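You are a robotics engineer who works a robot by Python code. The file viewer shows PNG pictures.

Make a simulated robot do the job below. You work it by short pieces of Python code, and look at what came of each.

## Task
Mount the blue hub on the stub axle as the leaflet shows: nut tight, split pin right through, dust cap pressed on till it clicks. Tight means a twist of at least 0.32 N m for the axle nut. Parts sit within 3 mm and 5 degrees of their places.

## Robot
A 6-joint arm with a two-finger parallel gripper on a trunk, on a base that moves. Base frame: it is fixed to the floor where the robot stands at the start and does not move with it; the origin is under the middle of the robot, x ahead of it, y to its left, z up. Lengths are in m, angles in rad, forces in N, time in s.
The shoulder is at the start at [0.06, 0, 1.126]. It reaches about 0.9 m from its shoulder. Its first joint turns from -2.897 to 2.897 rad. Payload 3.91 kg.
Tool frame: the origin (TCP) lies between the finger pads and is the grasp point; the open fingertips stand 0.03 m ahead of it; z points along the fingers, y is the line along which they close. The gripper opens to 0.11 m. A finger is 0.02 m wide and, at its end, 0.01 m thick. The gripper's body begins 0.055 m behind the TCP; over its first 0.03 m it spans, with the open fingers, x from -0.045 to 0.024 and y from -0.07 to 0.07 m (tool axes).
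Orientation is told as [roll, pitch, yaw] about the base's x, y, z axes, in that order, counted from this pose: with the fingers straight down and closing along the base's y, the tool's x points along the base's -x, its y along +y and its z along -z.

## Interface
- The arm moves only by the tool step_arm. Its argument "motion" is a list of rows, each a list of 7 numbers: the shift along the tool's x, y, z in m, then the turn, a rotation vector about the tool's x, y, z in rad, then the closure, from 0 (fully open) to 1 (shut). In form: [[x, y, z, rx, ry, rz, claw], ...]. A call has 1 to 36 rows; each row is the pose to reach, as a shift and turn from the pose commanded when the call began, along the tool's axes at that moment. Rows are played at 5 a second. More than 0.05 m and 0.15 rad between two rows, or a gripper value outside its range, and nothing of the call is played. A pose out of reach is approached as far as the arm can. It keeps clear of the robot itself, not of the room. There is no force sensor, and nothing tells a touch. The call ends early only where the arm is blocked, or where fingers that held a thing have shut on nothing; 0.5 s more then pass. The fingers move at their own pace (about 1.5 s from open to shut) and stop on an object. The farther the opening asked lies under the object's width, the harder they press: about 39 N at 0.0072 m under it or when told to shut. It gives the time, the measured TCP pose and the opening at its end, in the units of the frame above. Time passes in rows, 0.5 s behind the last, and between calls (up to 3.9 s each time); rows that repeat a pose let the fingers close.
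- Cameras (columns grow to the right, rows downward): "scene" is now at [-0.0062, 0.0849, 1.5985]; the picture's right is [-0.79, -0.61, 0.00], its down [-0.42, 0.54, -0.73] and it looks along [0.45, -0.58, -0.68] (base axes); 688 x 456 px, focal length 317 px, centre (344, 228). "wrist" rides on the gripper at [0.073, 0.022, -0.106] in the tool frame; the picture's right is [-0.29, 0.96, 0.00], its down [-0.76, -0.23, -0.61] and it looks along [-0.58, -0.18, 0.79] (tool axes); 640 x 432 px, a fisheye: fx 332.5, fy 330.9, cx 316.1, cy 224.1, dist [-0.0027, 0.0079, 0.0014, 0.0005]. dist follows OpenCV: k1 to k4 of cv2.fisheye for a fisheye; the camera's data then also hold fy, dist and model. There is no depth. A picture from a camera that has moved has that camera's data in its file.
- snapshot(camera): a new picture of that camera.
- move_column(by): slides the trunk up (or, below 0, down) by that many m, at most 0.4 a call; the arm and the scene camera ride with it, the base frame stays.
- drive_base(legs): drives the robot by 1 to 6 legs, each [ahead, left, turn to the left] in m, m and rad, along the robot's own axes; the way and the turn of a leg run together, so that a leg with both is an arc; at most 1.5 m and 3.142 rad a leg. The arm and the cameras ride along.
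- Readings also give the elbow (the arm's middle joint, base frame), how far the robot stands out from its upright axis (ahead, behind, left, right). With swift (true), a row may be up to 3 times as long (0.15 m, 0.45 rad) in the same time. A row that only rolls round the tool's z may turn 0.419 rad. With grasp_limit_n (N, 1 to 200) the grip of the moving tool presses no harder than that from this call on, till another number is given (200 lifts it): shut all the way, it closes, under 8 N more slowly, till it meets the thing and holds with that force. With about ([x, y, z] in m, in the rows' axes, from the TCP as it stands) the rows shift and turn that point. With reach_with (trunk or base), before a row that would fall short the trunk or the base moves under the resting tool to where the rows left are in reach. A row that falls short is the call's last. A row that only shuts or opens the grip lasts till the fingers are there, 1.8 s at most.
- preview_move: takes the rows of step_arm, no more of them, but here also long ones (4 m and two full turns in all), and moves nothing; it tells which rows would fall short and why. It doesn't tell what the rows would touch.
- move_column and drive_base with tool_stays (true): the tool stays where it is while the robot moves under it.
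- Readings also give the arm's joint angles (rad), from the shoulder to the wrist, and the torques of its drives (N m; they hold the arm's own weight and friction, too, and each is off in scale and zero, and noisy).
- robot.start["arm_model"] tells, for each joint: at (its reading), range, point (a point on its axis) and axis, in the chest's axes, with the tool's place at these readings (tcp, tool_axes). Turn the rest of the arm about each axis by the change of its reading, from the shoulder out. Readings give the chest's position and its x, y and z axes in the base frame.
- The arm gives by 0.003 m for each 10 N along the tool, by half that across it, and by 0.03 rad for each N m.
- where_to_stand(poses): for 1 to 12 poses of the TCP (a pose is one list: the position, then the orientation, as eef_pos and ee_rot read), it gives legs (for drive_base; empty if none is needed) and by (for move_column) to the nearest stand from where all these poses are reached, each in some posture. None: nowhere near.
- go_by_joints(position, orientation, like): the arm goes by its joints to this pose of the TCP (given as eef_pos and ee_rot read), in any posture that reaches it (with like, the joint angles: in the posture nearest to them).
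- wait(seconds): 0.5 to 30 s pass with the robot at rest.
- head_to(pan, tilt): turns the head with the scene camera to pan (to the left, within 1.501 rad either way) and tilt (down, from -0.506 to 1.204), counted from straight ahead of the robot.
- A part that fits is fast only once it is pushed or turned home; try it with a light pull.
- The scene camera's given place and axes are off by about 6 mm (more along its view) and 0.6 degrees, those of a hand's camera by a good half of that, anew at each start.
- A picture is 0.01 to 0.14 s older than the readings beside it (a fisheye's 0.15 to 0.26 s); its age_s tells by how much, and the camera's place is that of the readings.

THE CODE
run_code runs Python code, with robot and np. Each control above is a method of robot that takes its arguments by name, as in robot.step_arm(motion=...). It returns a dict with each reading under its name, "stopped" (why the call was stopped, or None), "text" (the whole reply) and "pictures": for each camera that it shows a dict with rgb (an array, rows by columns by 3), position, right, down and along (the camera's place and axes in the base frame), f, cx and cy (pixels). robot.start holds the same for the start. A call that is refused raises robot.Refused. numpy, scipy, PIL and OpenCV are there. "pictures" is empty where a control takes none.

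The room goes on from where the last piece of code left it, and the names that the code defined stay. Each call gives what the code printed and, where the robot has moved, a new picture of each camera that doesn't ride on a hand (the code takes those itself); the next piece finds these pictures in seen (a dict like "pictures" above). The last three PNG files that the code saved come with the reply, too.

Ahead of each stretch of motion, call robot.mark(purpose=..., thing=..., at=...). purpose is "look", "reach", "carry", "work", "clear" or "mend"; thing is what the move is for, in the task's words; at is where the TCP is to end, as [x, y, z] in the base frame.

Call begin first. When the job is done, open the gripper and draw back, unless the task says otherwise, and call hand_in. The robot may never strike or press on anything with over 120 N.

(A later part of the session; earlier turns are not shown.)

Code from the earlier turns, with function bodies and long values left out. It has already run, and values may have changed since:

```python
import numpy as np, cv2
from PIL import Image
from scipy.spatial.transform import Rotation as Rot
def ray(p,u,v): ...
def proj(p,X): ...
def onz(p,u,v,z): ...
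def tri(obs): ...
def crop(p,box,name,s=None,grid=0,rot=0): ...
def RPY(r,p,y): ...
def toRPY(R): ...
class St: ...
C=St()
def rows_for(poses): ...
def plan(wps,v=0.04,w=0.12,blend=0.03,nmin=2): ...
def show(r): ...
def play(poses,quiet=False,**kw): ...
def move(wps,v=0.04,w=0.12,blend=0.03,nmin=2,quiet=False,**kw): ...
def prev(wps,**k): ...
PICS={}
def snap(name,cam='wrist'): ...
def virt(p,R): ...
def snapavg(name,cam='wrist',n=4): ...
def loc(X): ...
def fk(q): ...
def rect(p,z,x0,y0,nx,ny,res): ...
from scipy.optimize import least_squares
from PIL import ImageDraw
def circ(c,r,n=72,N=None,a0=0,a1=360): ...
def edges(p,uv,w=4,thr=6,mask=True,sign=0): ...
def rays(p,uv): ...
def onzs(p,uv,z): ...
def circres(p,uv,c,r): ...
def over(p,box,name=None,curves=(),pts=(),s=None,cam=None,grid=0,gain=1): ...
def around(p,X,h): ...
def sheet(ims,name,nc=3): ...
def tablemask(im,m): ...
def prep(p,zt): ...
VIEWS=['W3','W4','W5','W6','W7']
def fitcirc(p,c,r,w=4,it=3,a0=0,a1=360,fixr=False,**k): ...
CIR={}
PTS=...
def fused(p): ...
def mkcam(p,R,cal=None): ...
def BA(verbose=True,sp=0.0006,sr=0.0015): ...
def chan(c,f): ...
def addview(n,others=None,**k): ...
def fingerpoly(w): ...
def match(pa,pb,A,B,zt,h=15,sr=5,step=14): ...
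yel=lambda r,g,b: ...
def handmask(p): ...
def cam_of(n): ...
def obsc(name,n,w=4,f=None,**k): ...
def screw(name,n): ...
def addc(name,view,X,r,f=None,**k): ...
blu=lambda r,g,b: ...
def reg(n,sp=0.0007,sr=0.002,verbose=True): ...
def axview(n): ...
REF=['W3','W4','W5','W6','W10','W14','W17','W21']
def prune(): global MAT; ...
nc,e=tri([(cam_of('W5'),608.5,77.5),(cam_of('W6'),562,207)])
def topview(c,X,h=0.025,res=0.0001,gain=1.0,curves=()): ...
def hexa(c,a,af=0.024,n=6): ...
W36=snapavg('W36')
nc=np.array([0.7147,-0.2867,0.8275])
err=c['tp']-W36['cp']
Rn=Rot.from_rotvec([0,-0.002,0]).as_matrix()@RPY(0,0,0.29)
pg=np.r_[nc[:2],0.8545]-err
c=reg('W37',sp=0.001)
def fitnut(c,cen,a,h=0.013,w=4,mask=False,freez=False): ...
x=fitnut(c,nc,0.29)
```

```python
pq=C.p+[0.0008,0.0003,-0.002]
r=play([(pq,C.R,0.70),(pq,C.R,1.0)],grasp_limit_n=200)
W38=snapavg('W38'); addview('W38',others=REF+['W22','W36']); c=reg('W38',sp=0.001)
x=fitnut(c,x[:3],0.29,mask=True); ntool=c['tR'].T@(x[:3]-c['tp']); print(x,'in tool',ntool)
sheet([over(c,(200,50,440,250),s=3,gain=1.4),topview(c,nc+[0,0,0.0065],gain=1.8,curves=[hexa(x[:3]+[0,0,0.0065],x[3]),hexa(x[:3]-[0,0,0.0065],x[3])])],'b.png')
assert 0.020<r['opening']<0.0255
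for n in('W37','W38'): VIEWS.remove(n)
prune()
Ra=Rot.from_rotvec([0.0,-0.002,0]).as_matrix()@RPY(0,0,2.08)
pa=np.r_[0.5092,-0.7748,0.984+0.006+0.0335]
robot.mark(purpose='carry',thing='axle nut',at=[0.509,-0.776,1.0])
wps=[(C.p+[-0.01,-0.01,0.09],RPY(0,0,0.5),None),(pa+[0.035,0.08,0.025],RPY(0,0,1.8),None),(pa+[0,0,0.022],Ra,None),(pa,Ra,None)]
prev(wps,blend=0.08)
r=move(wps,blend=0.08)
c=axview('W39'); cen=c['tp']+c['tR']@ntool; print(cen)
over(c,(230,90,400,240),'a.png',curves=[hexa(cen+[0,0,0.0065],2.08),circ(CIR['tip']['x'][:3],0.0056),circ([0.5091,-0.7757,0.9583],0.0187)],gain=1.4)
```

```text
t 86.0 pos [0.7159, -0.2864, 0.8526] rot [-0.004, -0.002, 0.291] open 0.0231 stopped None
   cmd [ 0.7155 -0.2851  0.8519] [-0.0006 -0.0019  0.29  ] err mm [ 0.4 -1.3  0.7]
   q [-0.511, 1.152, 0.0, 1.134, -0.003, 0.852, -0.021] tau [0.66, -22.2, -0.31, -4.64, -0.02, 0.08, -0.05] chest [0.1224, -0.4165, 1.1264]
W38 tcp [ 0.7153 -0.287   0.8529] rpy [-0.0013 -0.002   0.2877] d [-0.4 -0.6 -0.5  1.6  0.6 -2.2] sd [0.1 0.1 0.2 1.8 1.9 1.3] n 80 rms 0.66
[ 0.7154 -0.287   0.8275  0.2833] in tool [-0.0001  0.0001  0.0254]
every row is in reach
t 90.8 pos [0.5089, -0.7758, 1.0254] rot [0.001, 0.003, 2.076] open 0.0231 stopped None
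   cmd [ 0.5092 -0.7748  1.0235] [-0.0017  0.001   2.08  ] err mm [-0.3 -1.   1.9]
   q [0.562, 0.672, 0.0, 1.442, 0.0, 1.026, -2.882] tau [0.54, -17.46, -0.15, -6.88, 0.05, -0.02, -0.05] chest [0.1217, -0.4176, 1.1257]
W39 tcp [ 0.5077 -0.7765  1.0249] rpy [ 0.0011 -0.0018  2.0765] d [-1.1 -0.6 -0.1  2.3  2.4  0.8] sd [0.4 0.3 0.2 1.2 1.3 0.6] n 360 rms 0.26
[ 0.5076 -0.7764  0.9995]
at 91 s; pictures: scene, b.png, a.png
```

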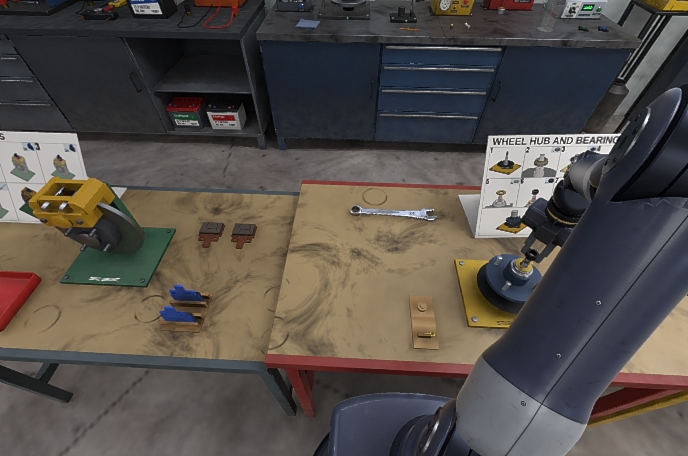

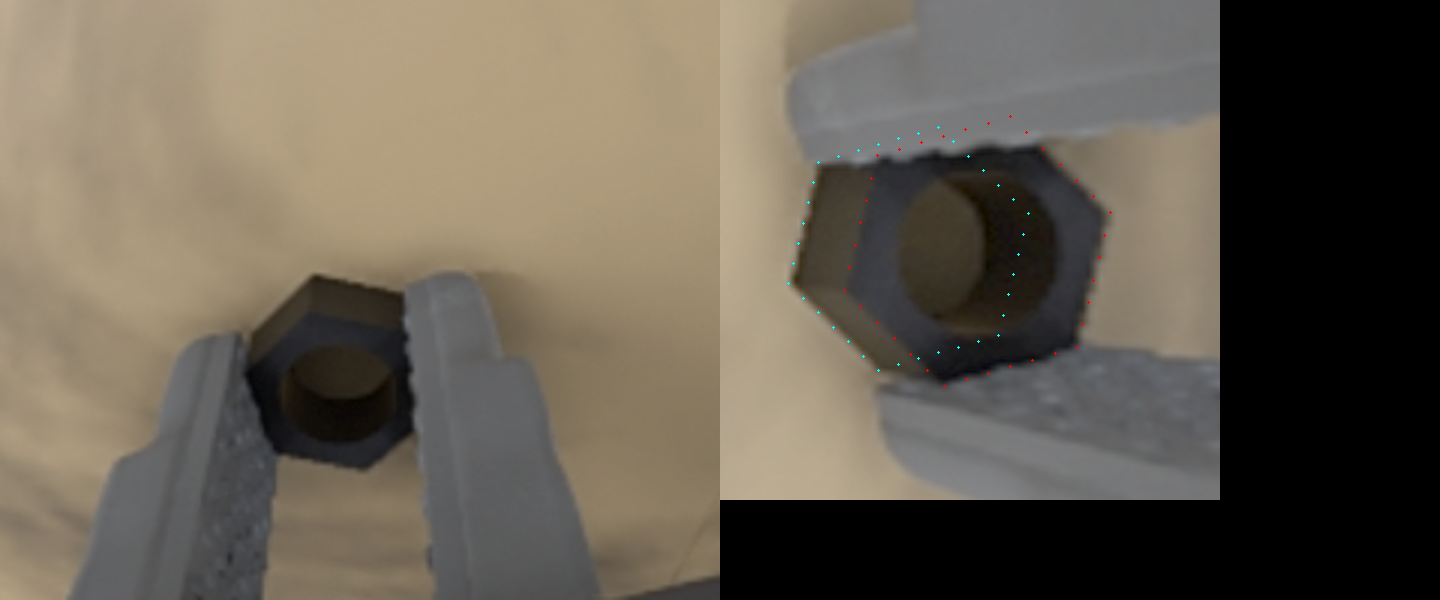

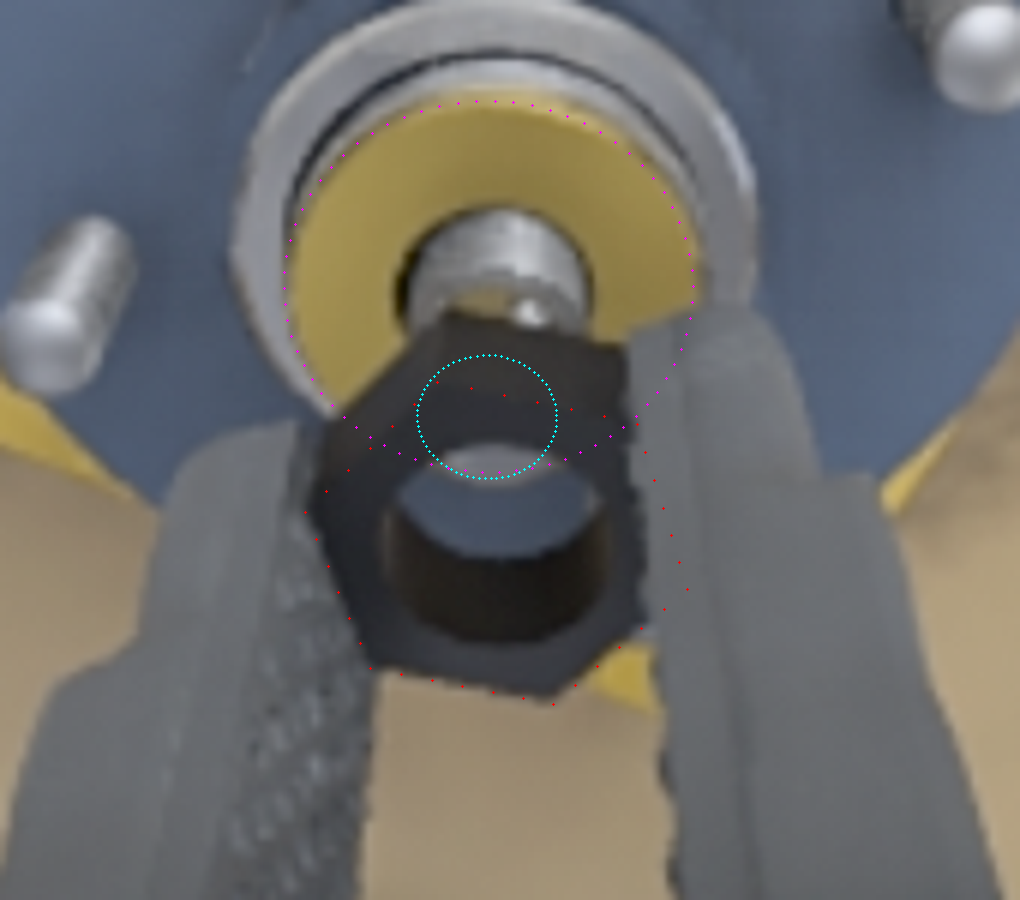

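```python
print(fitcirc(chan(c,yel),[0.5091,-0.7757,0.9583],0.0187,sign=-1,mask=False,a0=200,a1=400)[:2])
r=move([(C.p+[0.0014,0.0005,-0.003],None,None),(C.p+[0.0014,0.0005,-0.019],None,None)],v=0.006)
c=axview('W40'); cen=c['tp']+c['tR']@ntool; print(cen)
print(fitcirc(c,[0.5091,-0.7757,0.9487],0.025,mask=False,a0=200,a1=370,w=3)[:2])
over(c,(230,90,400,240),'a.png',curves=[hexa(cen+[0,0,0.0065],2.08),circ(CIR['tip']['x'][:3],0.0056),circ([0.5091,-0.7757,0.9583],0.0187),circ(cen+[0,0,0.0065],0.008)],gain=1.5)
```

```text
(array([ 0.5086, -0.7763,  0.9583]), np.float64(0.018795541696414456))
t 92.0 pos [0.5105, -0.7756, 1.0108] rot [0.001, 0.001, 2.076] open 0.0231 stopped None
   cmd [ 0.5106 -0.7743  1.0045] [-0.0017  0.001   2.08  ] err mm [-0.1 -1.3  6.3]
   q [0.559, 0.702, 0.0, 1.445, 0.0, 0.995, -2.88] tau [-0.36, -12.19, -0.22, -4.73, 0.04, -0.76, 0.04] chest [0.1201, -0.4178, 1.1269]
W40 tcp [ 0.5096 -0.7762  1.0103] rpy [ 0.0015 -0.0027  2.0765] d [-0.9 -0.5 -0.4  1.9  1.8  0.3] sd [0.4 0.3 0.2 1.2 1.2 0.6] n 358 rms 0.25
[ 0.5095 -0.7761  0.9849]
(array([ 0.5087, -0.7769,  0.9487]), np.float64(0.025225581885404948))
at 92 s; pictures: scene, a.png
```

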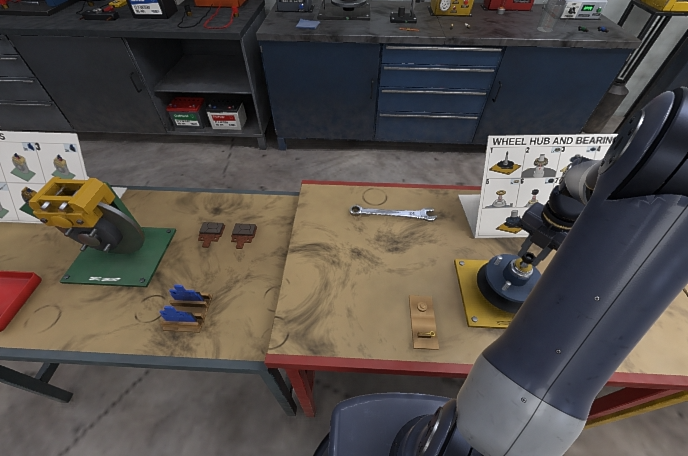

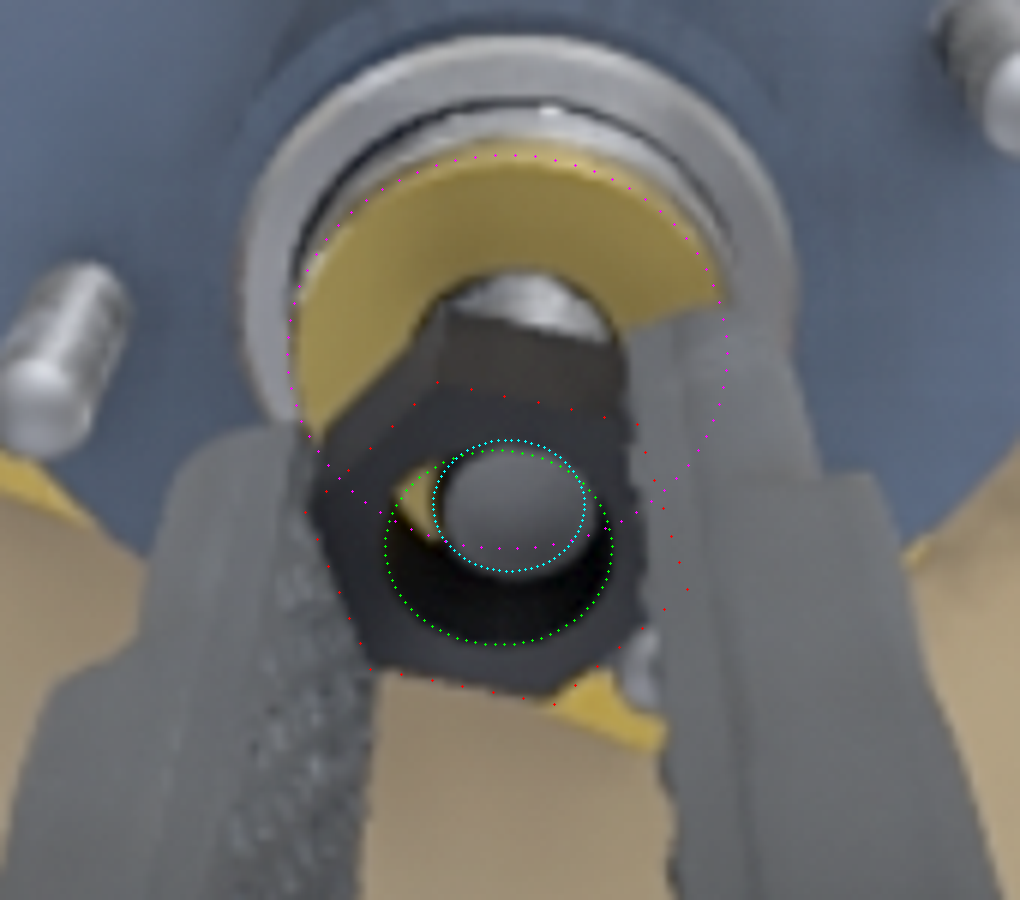

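```python
r=move([(C.p+[-0.0015,-0.0002,0.0025],None,None)],v=0.004)
c=axview('W41'); cen=c['tp']+c['tR']@ntool; print(cen)
print(fitcirc(c,[0.5091,-0.7757,0.9487],0.025,mask=False,a0=200,a1=370,w=3)[:2])
over(c,(230,90,400,240),'a.png',curves=[hexa(cen+[0,0,0.0065],2.08),circ(CIR['tip']['x'][:3],0.0056),circ([0.5091,-0.7757,0.9583],0.0187),circ(cen+[0,0,0.0065],0.008)],gain=1.5)
```

```text
t 92.8 pos [0.5103, -0.7756, 1.0109] rot [-0.001, 0.004, 2.076] open 0.0231 stopped None
   cmd [ 0.5091 -0.7745  1.007 ] [-0.0017  0.001   2.08  ] err mm [ 1.2 -1.1  3.9]
   q [0.56, 0.696, 0.0, 1.45, 0.002, 0.99, -2.882] tau [1.41, -15.63, -0.18, -4.23, -0.23, 0.23, -0.03] chest [0.1212, -0.4183, 1.126]
W41 tcp [ 0.5094 -0.7761  1.0103] rpy [0.0007 0.0001 2.0766] d [-0.9 -0.4 -0.8  2.2  4.   0.5] sd [0.4 0.3 0.2 1.2 1.4 0.6] n 356 rms 0.26
[ 0.5093 -0.7761  0.9849]
(array([ 0.5086, -0.7769,  0.9487]), np.float64(0.025174903649718937))
at 93 s; pictures: scene, a.png
```

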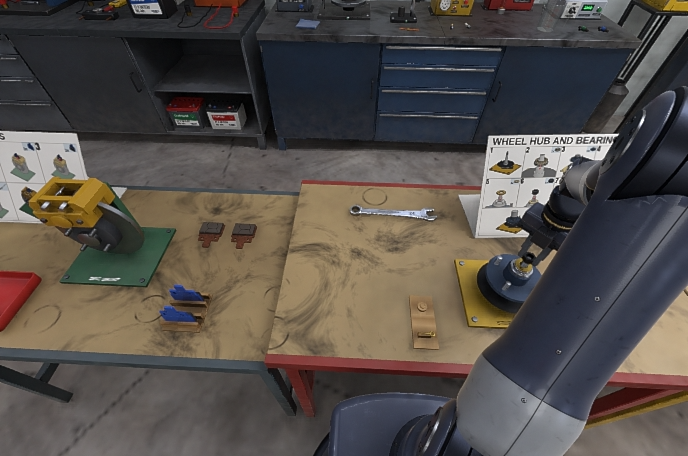

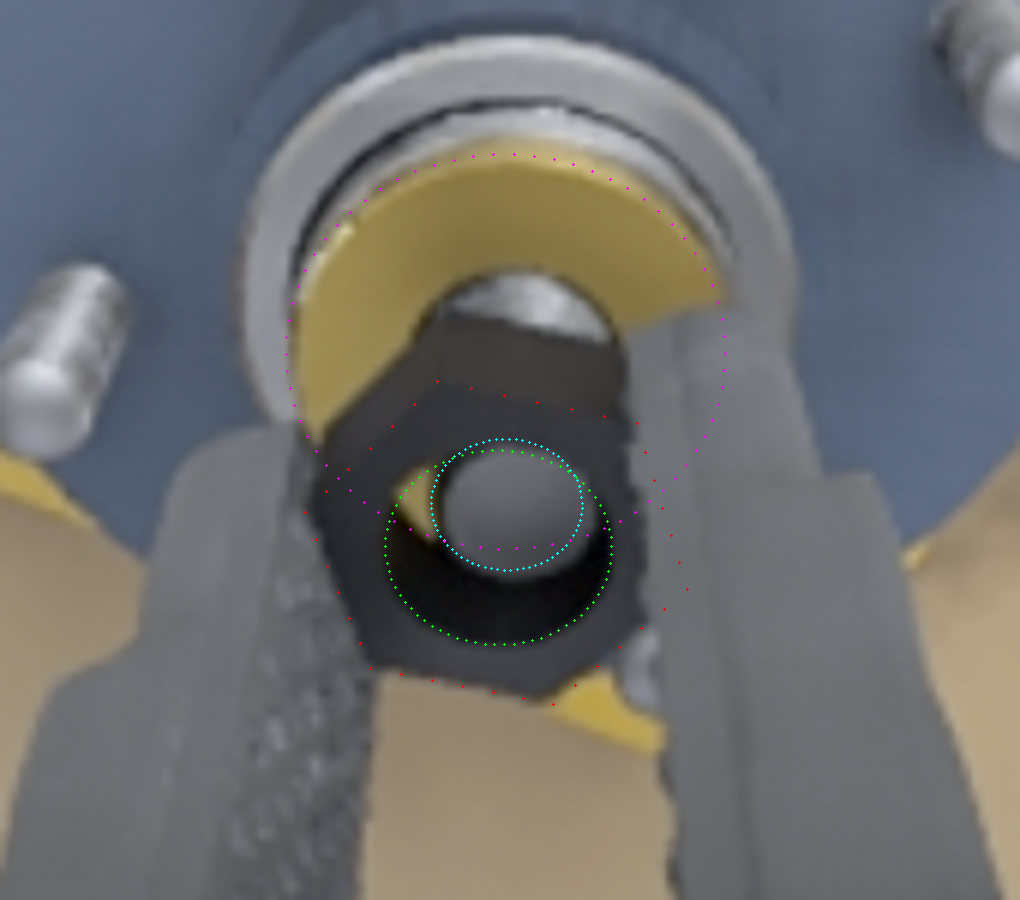

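```python
r=move([(C.p+[0,0,0.0055],None,None)],v=0.004)
def nutview(n,yaw):
    c=axview(n); cen=c['tp']+c['tR']@ntool
    t=fitcirc(c,[0.5081,-0.7761,0.9836],0.0058,mask=False,w=3,sign=-1,thr=3); print('nut',cen,'tip',t[:2],len(t[2]))
    over(c,(230,90,400,240),'a.png',curves=[hexa(cen+[0,0,0.0065],yaw),circ(t[0],t[1]),circ([0.5091,-0.7757,0.9583],0.0187),circ(cen+[0,0,0.0065],0.008)],gain=1.5)
    return c
c=nutview('W42',2.08)
```

```text
t 93.7 pos [0.5099, -0.7745, 1.0128] rot [0.001, 0.003, 2.076] open 0.0231 stopped None
   cmd [ 0.5091 -0.7745  1.0125] [-0.0017  0.001   2.08  ] err mm [0.8 0.  0.3]
   q [0.562, 0.693, 0.0, 1.449, 0.0, 0.998, -2.882] tau [0.21, -18.22, -0.25, -6.66, -0.02, 0.03, 0.01] chest [0.1212, -0.4186, 1.126]
W42 tcp [ 0.5082 -0.7764  1.0114] rpy [ 0.001  -0.0011  2.0761] d [-0.8 -0.4 -1.4  1.9  1.9  0.3] sd [0.4 0.3 0.2 1.2 1.2 0.6] n 360 rms 0.27
nut [ 0.5081 -0.7763  0.986 ] tip (array([ 0.5077, -0.7749,  0.9836]), np.float64(0.005500686154686953)) 57
at 94 s; pictures: scene, a.png
```

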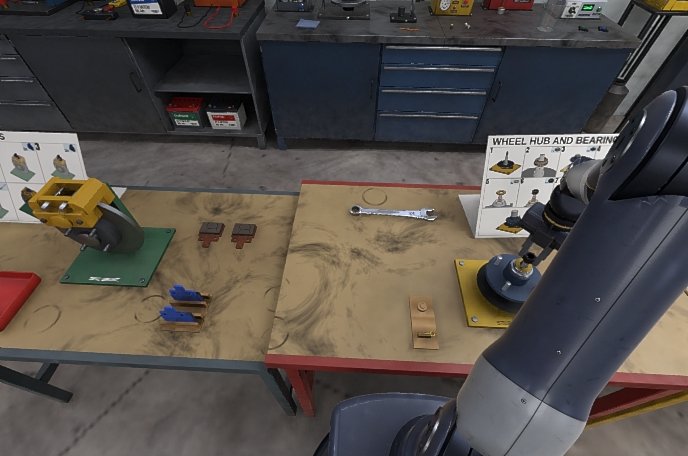

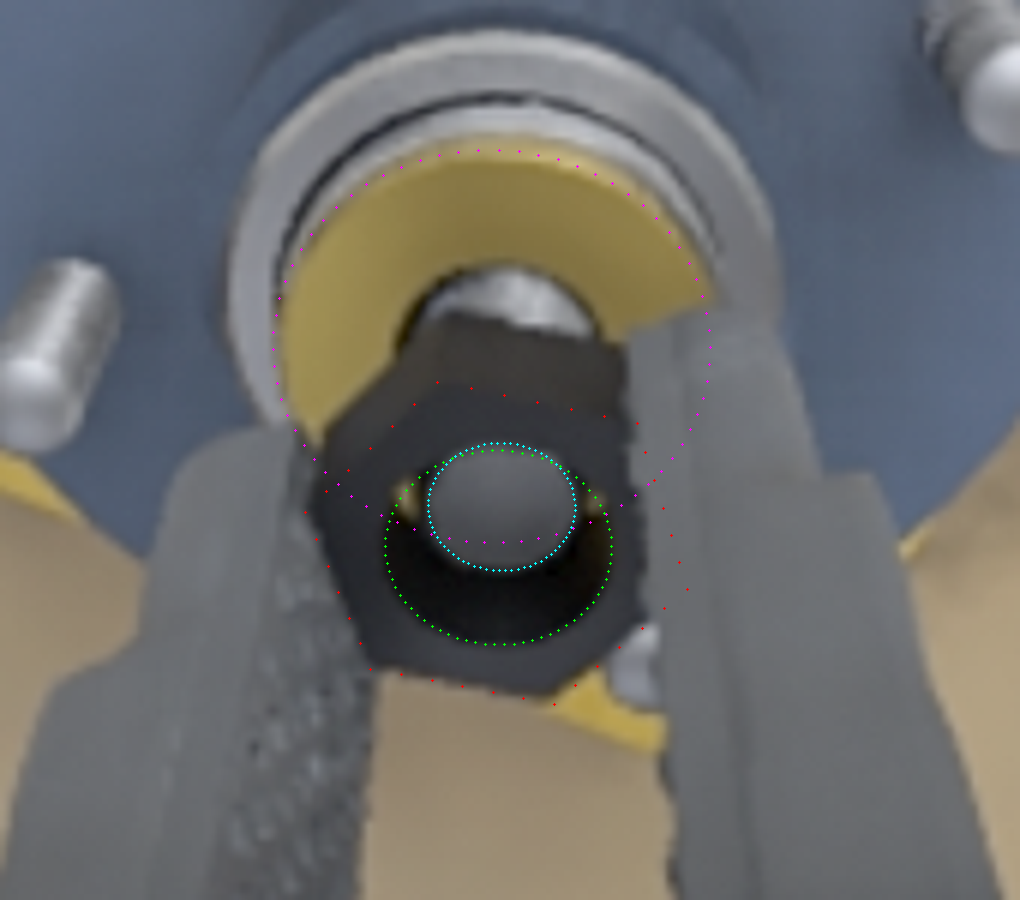

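```python
r=move([(C.p+[0,0.0004,-0.001],None,None),(C.p+[0,0.0004,-0.0115],None,None)],v=0.004)
c=nutview('W43',2.08)
```

```text
t 94.9 pos [0.5086, -0.7752, 1.0016] rot [-0.001, 0.001, 2.076] open 0.0231 stopped None
   cmd [ 0.5091 -0.7741  1.001 ] [-0.0017  0.001   2.08  ] err mm [-0.5 -1.1  0.6]
   q [0.562, 0.71, 0.0, 1.461, 0.002, 0.969, -2.885] tau [0.92, -19.39, -0.26, -6.61, -0.14, -0.09, -0.02] chest [0.1214, -0.4186, 1.126]
W43 tcp [ 0.5078 -0.7759  1.0031] rpy [ 0.     -0.0015  2.0764] d [-0.6 -0.6  1.6  0.6  1.9  1. ] sd [0.3 0.3 0.2 1.2 1.2 0.6] n 358 rms 0.26
nut [ 0.5077 -0.7758  0.9777] tip (array([ 0.5077, -0.7752,  0.9836]), np.float64(0.00560641904889842)) 54
at 95 s; pictures: scene, a.png
```

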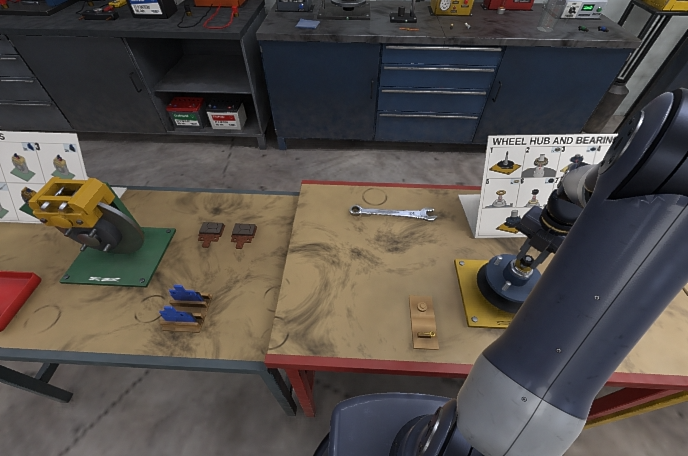

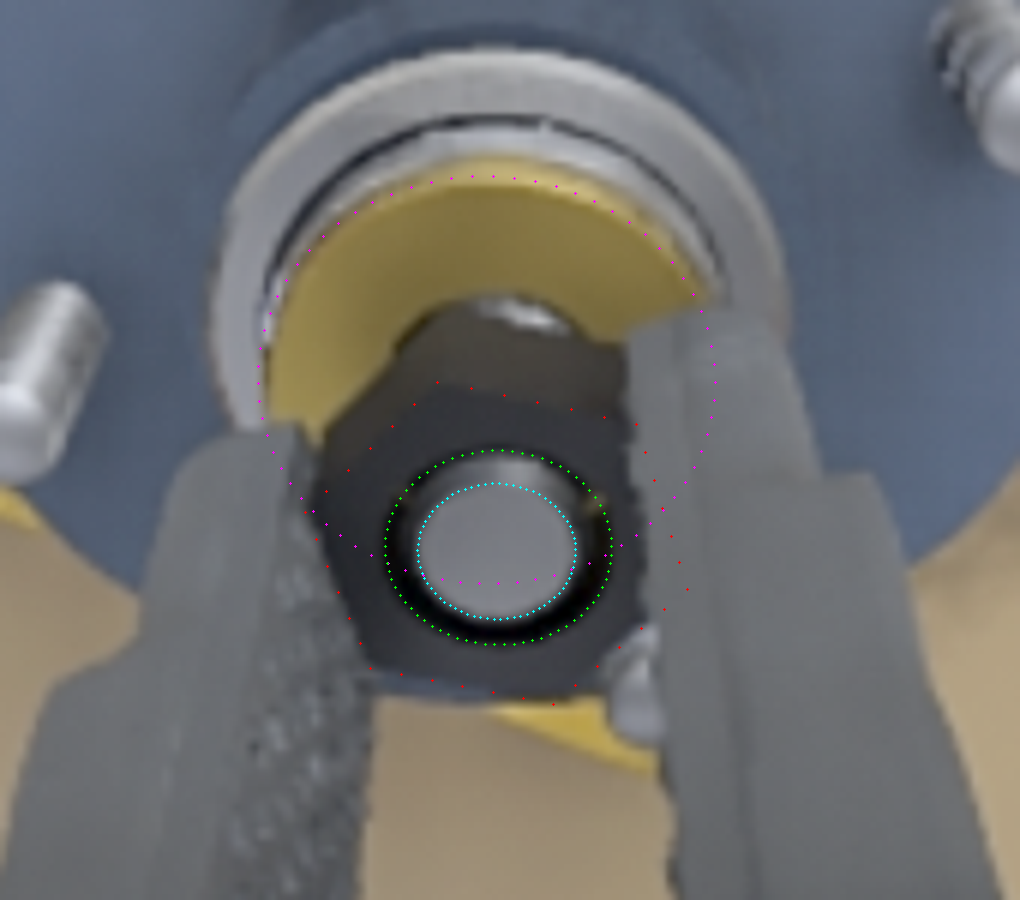

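```python
r=move([(C.p+[0.0001,0.0002,-0.005],None,None)],v=0.004)
c=nutview('W44',2.08)
```

```text
t 95.5 pos [0.5086, -0.7752, 1.0016] rot [-0.001, 0.003, 2.076] open 0.0231 stopped None
   cmd [ 0.5092 -0.7739  0.996 ] [-0.0017  0.001   2.08  ] err mm [-0.6 -1.3  5.6]
   q [0.562, 0.712, 0.0, 1.459, 0.002, 0.967, -2.883] tau [1.06, -13.26, -0.16, -3.3, -0.17, -0.34, -0.03] chest [0.1207, -0.418, 1.1263]
W44 tcp [ 0.5078 -0.7755  1.0011] rpy [-0.0006 -0.0019  2.0761] d [-0.9  0.  -0.5  2.9  2.8  1.3] sd [0.4 0.3 0.2 1.2 1.3 0.6] n 360 rms 0.25
nut [ 0.5076 -0.7754  0.9757] tip (array([ 0.5076, -0.775 ,  0.9836]), np.float64(0.005603596974239303)) 50
at 96 s; pictures: scene, a.png
```

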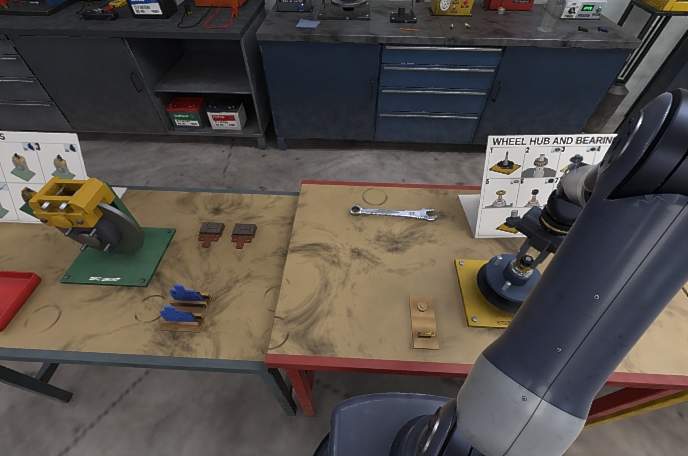

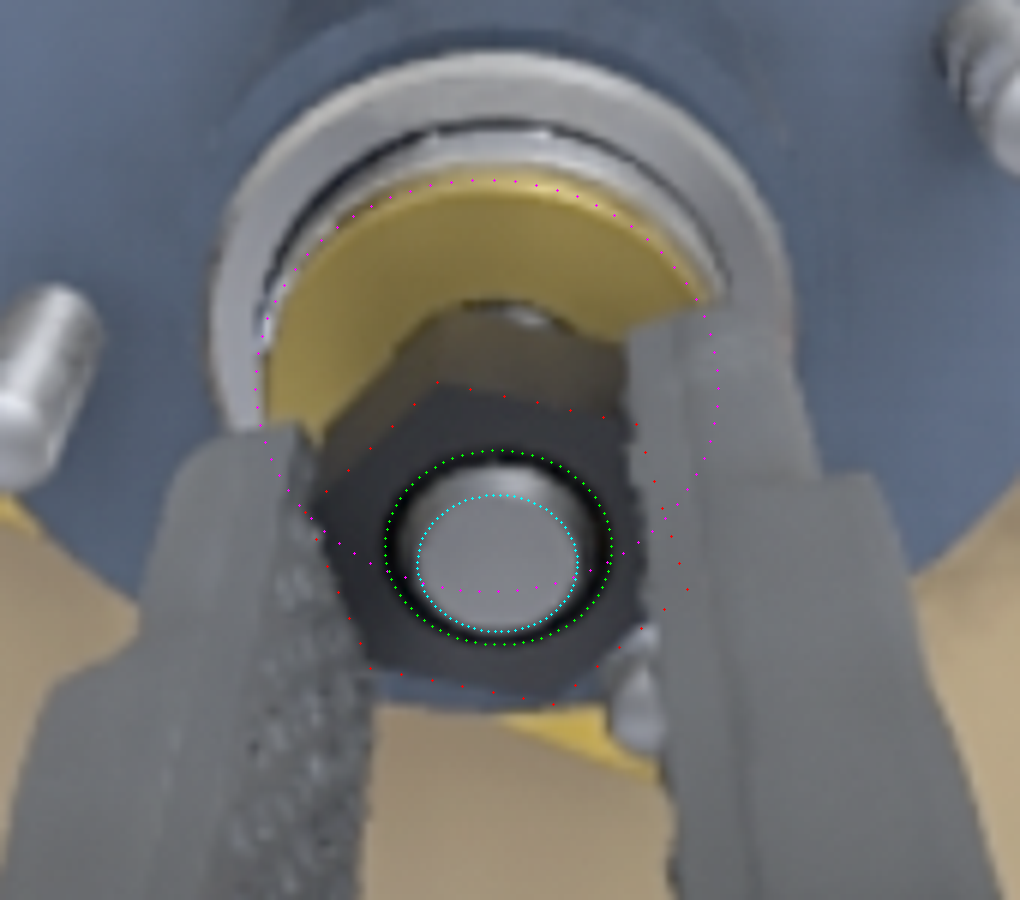

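```python
def roll(a,step=0.4,g=None,pre=(),post=(),**kw):
    n=max(1,int(np.ceil(abs(a)/step+0.9))); wt=np.ones(n); 
    if n>2: wt[0]=wt[-1]=0.55
    aa=np.cumsum(wt)/wt.sum()*a
    p=pre[-1][0] if len(pre) else C.p.copy(); g=(pre[-1][2] if len(pre) else C.g) if g is None else g
    ps=list(pre)+[(p,C.R@Rot.from_rotvec([0,0,x]).as_matrix(),g) for x in aa]
    ps+=[(p+np.array(d,float),ps[-1][1],gg) for d,gg in post]
    return play(ps,**kw)
robot.mark(purpose='work',thing='axle nut',at=[0.509,-0.775,0.99])
r=roll(2.4)
c=nutview('W45',toRPY(C.R)[2])
```

```text
t 97.3 pos [0.5079, -0.775, 0.9997] rot [-0.003, 0.002, -0.318] open 0.0231 stopped None
   cmd [ 0.5092 -0.7739  0.996 ] [ 0.0006 -0.0019 -0.32  ] err mm [-1.3 -1.1  3.7]
   q [0.56, 0.716, 0.0, 1.457, -0.003, 0.969, -0.485] tau [-0.07, -13.06, -0.36, -5.05, 0.14, -0.69, 0.01] chest [0.1197, -0.417, 1.126]
W45 tcp [ 0.5095 -0.7758  0.9999] rpy [-0.0031  0.0003 -0.316 ] d [ 0.5 -0.2  0.1 -0.7 -0.5  2.3] sd [0.7 0.7 0.6 1.5 1.9 1.7] n 12 rms 0.89
nut [ 0.5096 -0.7759  0.9745] tip (array([ 0.5087, -0.7753,  0.9836]), np.float64(0.006647928371542148)) 36
at 97 s; pictures: scene, a.png
```

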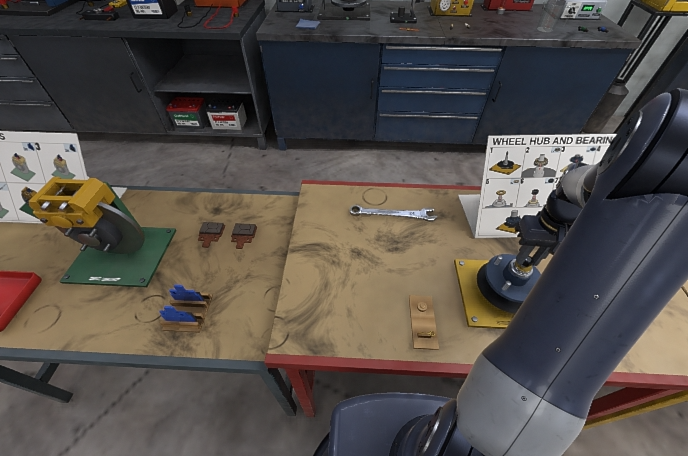

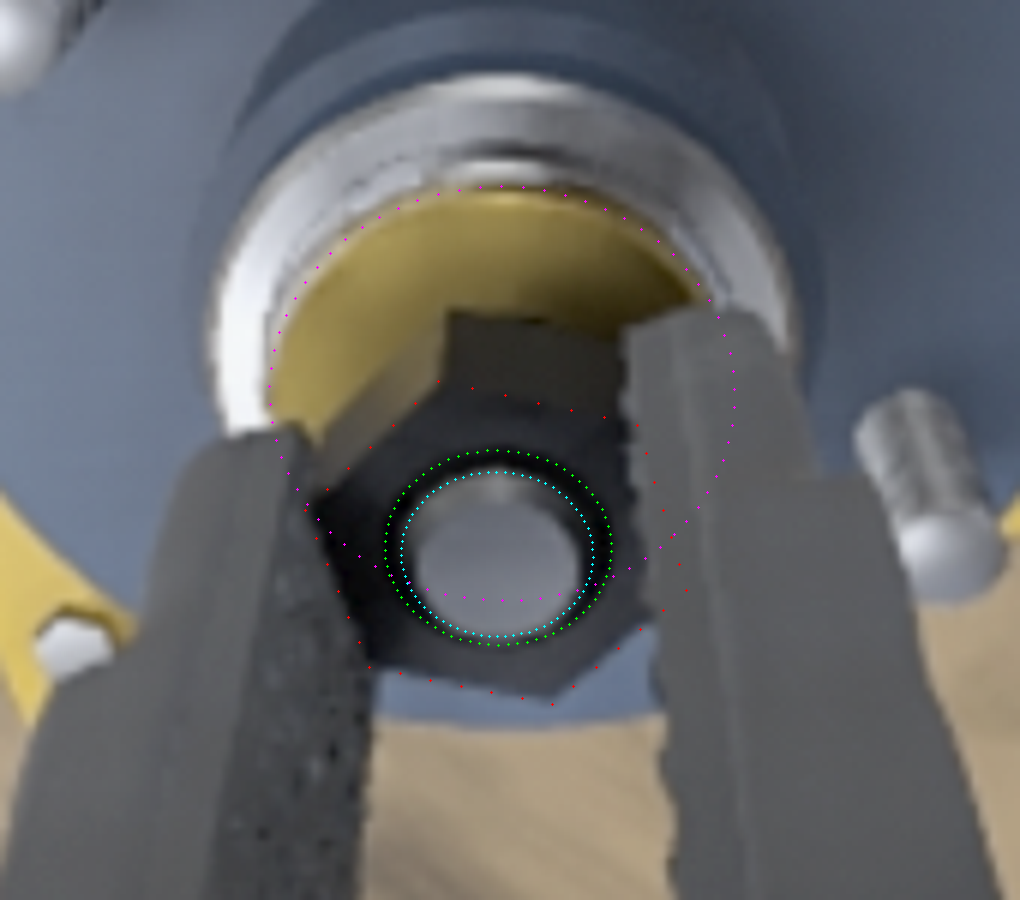

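```python
r=roll(3.36)
c=nutview('W46',toRPY(C.R)[2])
sheet([over(PICS[n],(280,150,350,220),s=6,gain=1.5,grid=10) for n in('W43','W44','W45','W46')],'b.png',4)
sheet([over(PICS[n],(0,0,640,432),s=1) for n in('W45','W46')],'c.png',2)
```

```text
t 99.6 pos [0.508, -0.775, 0.9997] rot [-0.002, 0.0, 2.611] open 0.0231 stopped None
   cmd [ 0.5092 -0.7739  0.996 ] [-0.001   0.0017  2.6032] err mm [-1.2 -1.1  3.7]
   q [0.562, 0.717, 0.0, 1.459, 0.003, 0.967, 2.866] tau [0.1, -15.67, -0.31, -5.8, 0.04, -0.66, 0.04] chest [0.12, -0.4172, 1.126]
W46 tcp [ 0.5086 -0.775   0.9994] rpy [-0.0029  0.      2.6095] d [0. 0. 0. 0. 0. 0.] sd [0.7 0.7 0.7 2.  2.  2. ] n 6 rms 0.0
nut [ 0.5086 -0.775   0.974 ] tip (array([ 0.5091, -0.7755,  0.9836]), np.float64(0.006658598253421445)) 45
at 100 s; pictures: scene, a.png, b.png, c.png
```

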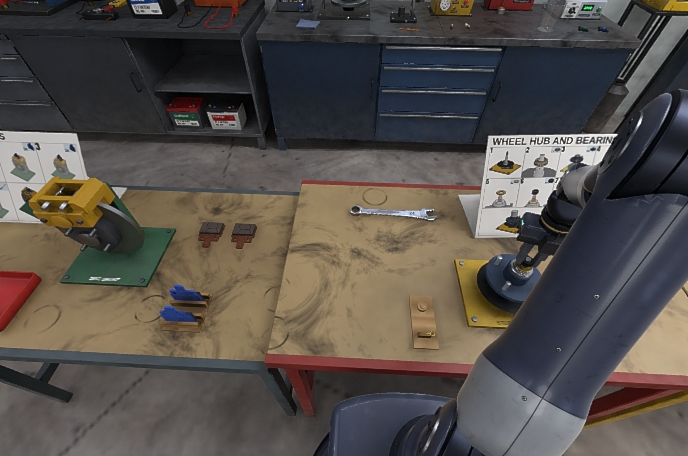

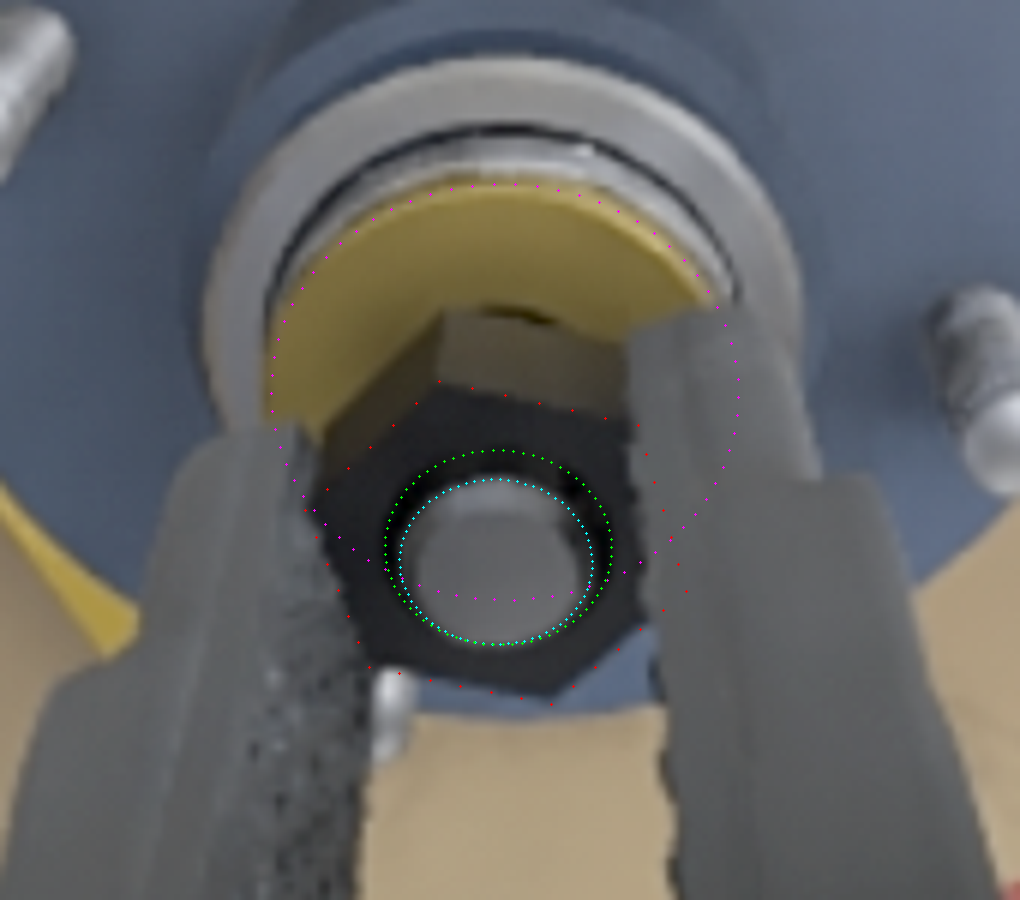

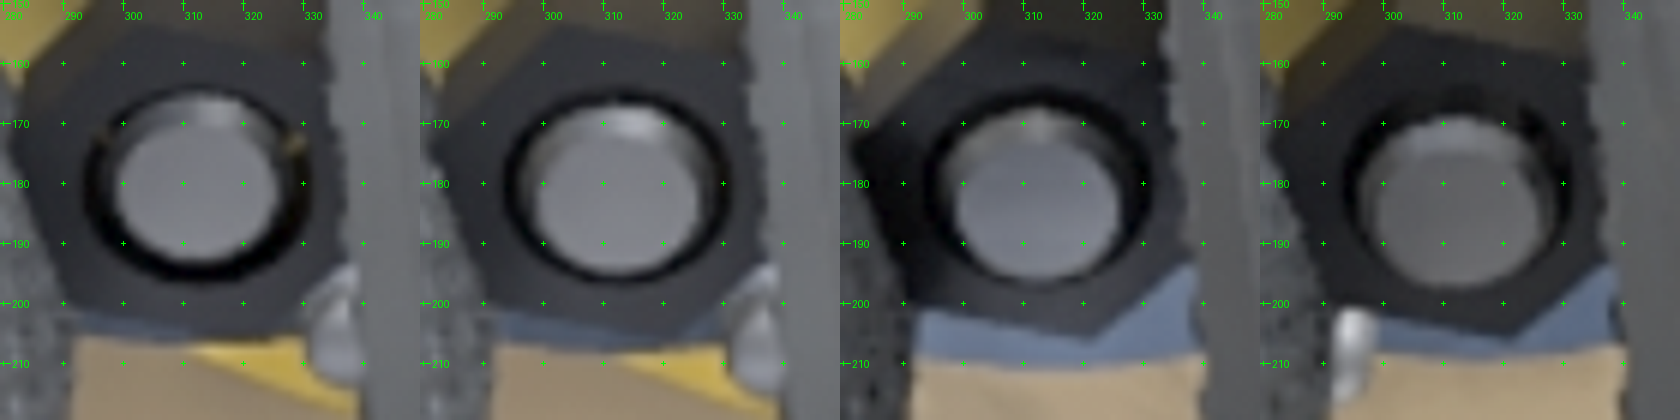

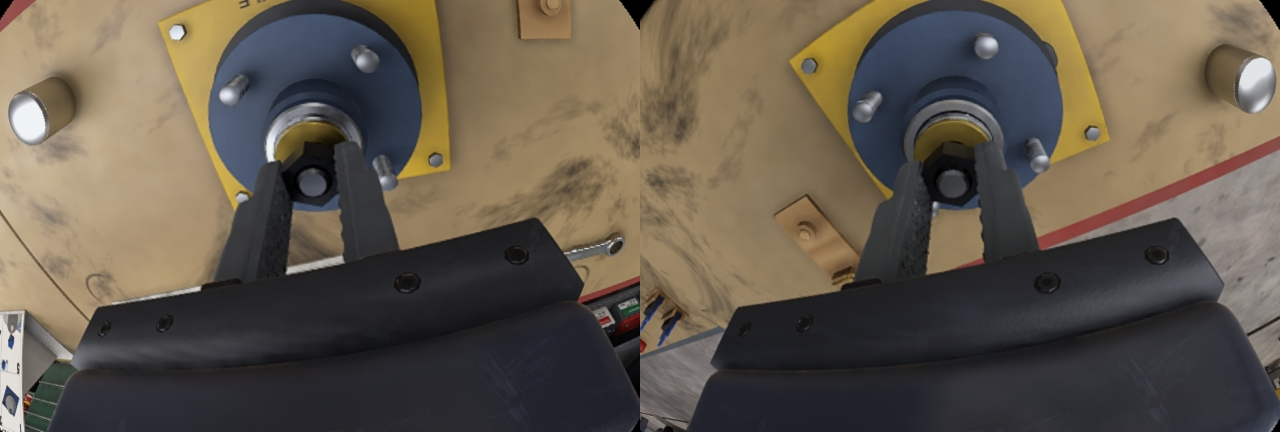

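```python
def angs(a,step=0.405):
    n=max(1,int(np.ceil(abs(a)/step+0.9))); wt=np.ones(n)
    if n>2: wt[0]=wt[-1]=0.55
    return np.cumsum(wt)/wt.sum()*a
Rz=lambda x: Rot.from_rotvec([0,0,x]).as_matrix()
def rewind(back=5*np.pi/3,dz=0.0,go=0.67):
    p,R=C.p.copy(),C.R.copy()
    ps=[(p,R,go)]+[(p,R@Rz(-x),go) for x in angs(back)]
    return play(ps,quiet=True)
def stroke(a=5*np.pi/3,dz=-0.001):
    p,R=C.p.copy(),C.R.copy(); q=p+[0,0,dz]
    ps=[(p,R,1.0),(q,R@Rz(0.12),1.0)]+[(q,R@Rz(0.12+x),1.0) for x in angs(a-0.12)]
    return play(ps)
r=rewind(); W47=snapavg('W47')
r=stroke(); W48=snapavg('W48')
sheet([over(PICS[n],(250,110,380,230),s=5,gain=1.5,grid=10) for n in('W47','W48')],'b.png',4)
c=cam_of('W48'); over(c,(0,0,640,432),'a.png',s=2,curves=[circ(PTS[k]['x'],0.006,12) for k in('NL','NR','FL','FR')])
```

```text
t 107.1 pos [0.5098, -0.7746, 0.9939] rot [-0.001, -0.001, 2.605] open 0.0231 stopped None
   cmd [ 0.5092 -0.7739  0.995 ] [-0.001   0.0017  2.6032] err mm [ 0.6 -0.7 -1.1]
   q [0.562, 0.724, 0.0, 1.463, 0.002, 0.956, 2.871] tau [0.53, -19.44, -0.21, -6.81, -0.08, -0.06, 0.04] chest [0.1222, -0.418, 1.1258]
at 107 s; pictures: scene, b.png, a.png
```

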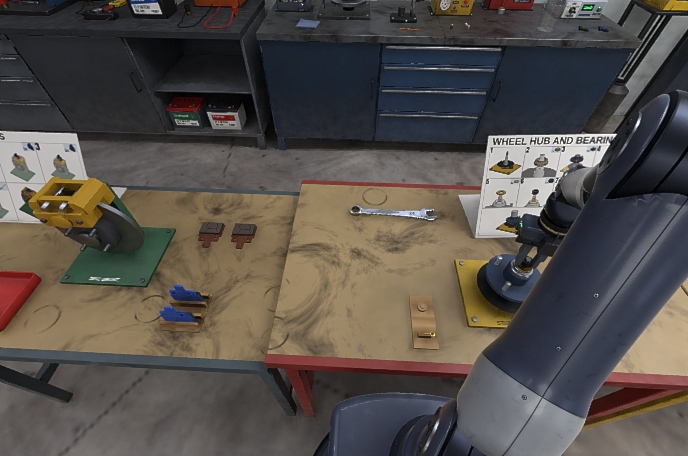

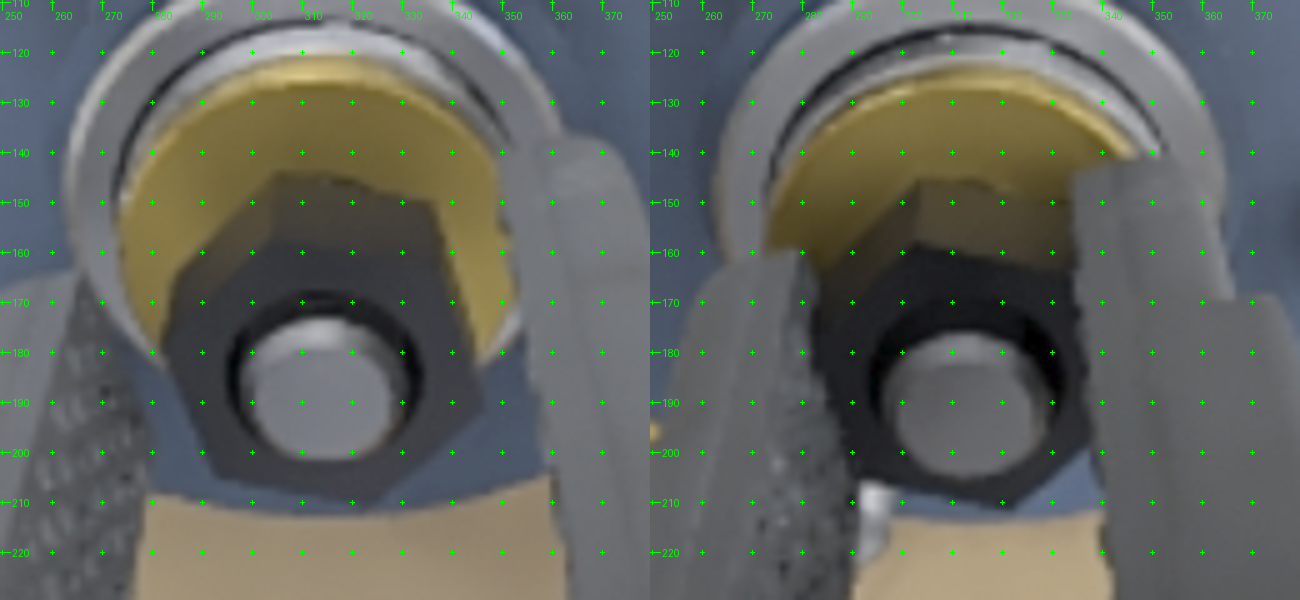

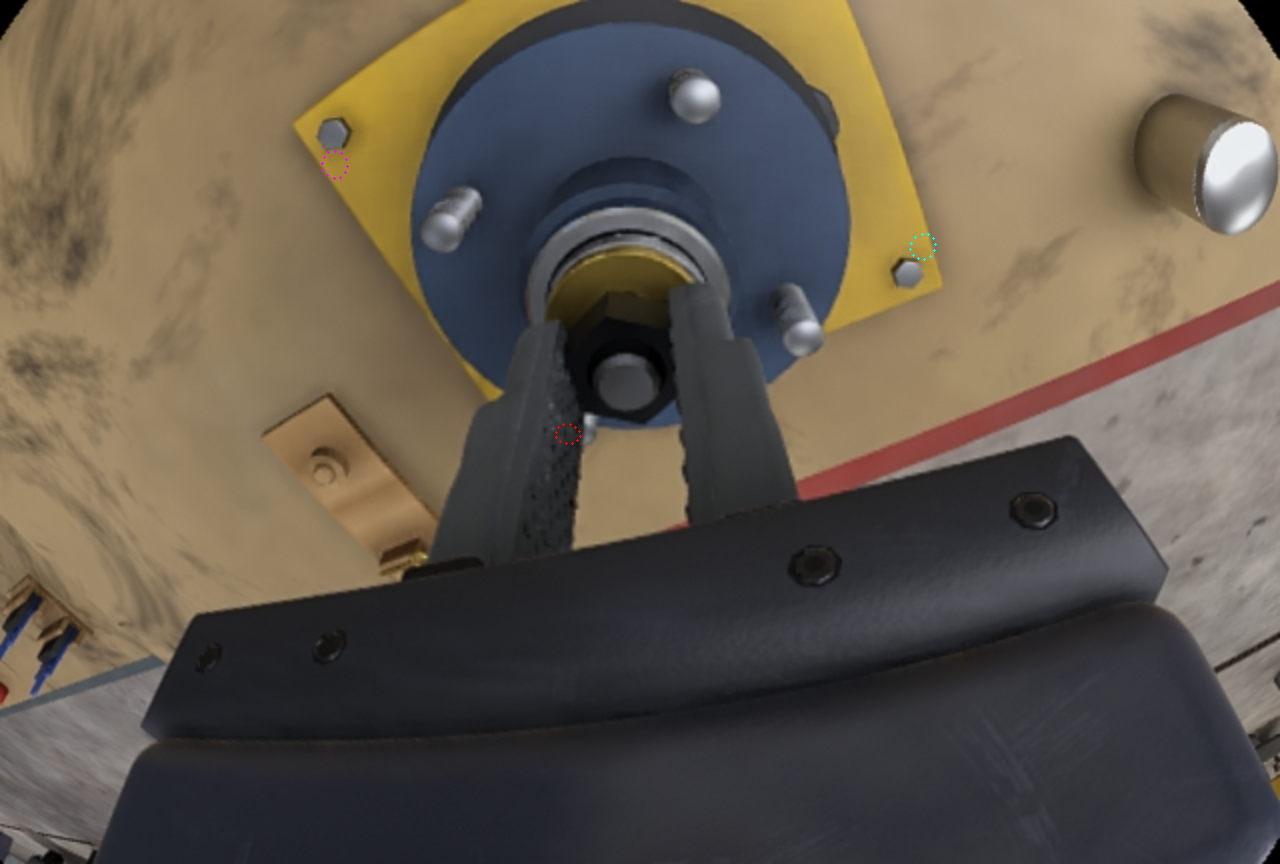

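```python
W49=snapavg('W49'); c=cam_of('W49'); print(W49['age_s'],W48['age_s'],W49['position'],W48['position'])
over(c,(0,0,640,432),'a.png',s=2,curves=[circ(PTS[k]['x'],0.006,12) for k in('NL','NR','FL','FR')])
```

```text
0.217 0.217 [ 0.5605 -0.8308  1.1005] [ 0.5605 -0.8308  1.1005]
at 107 s; pictures: a.png
```

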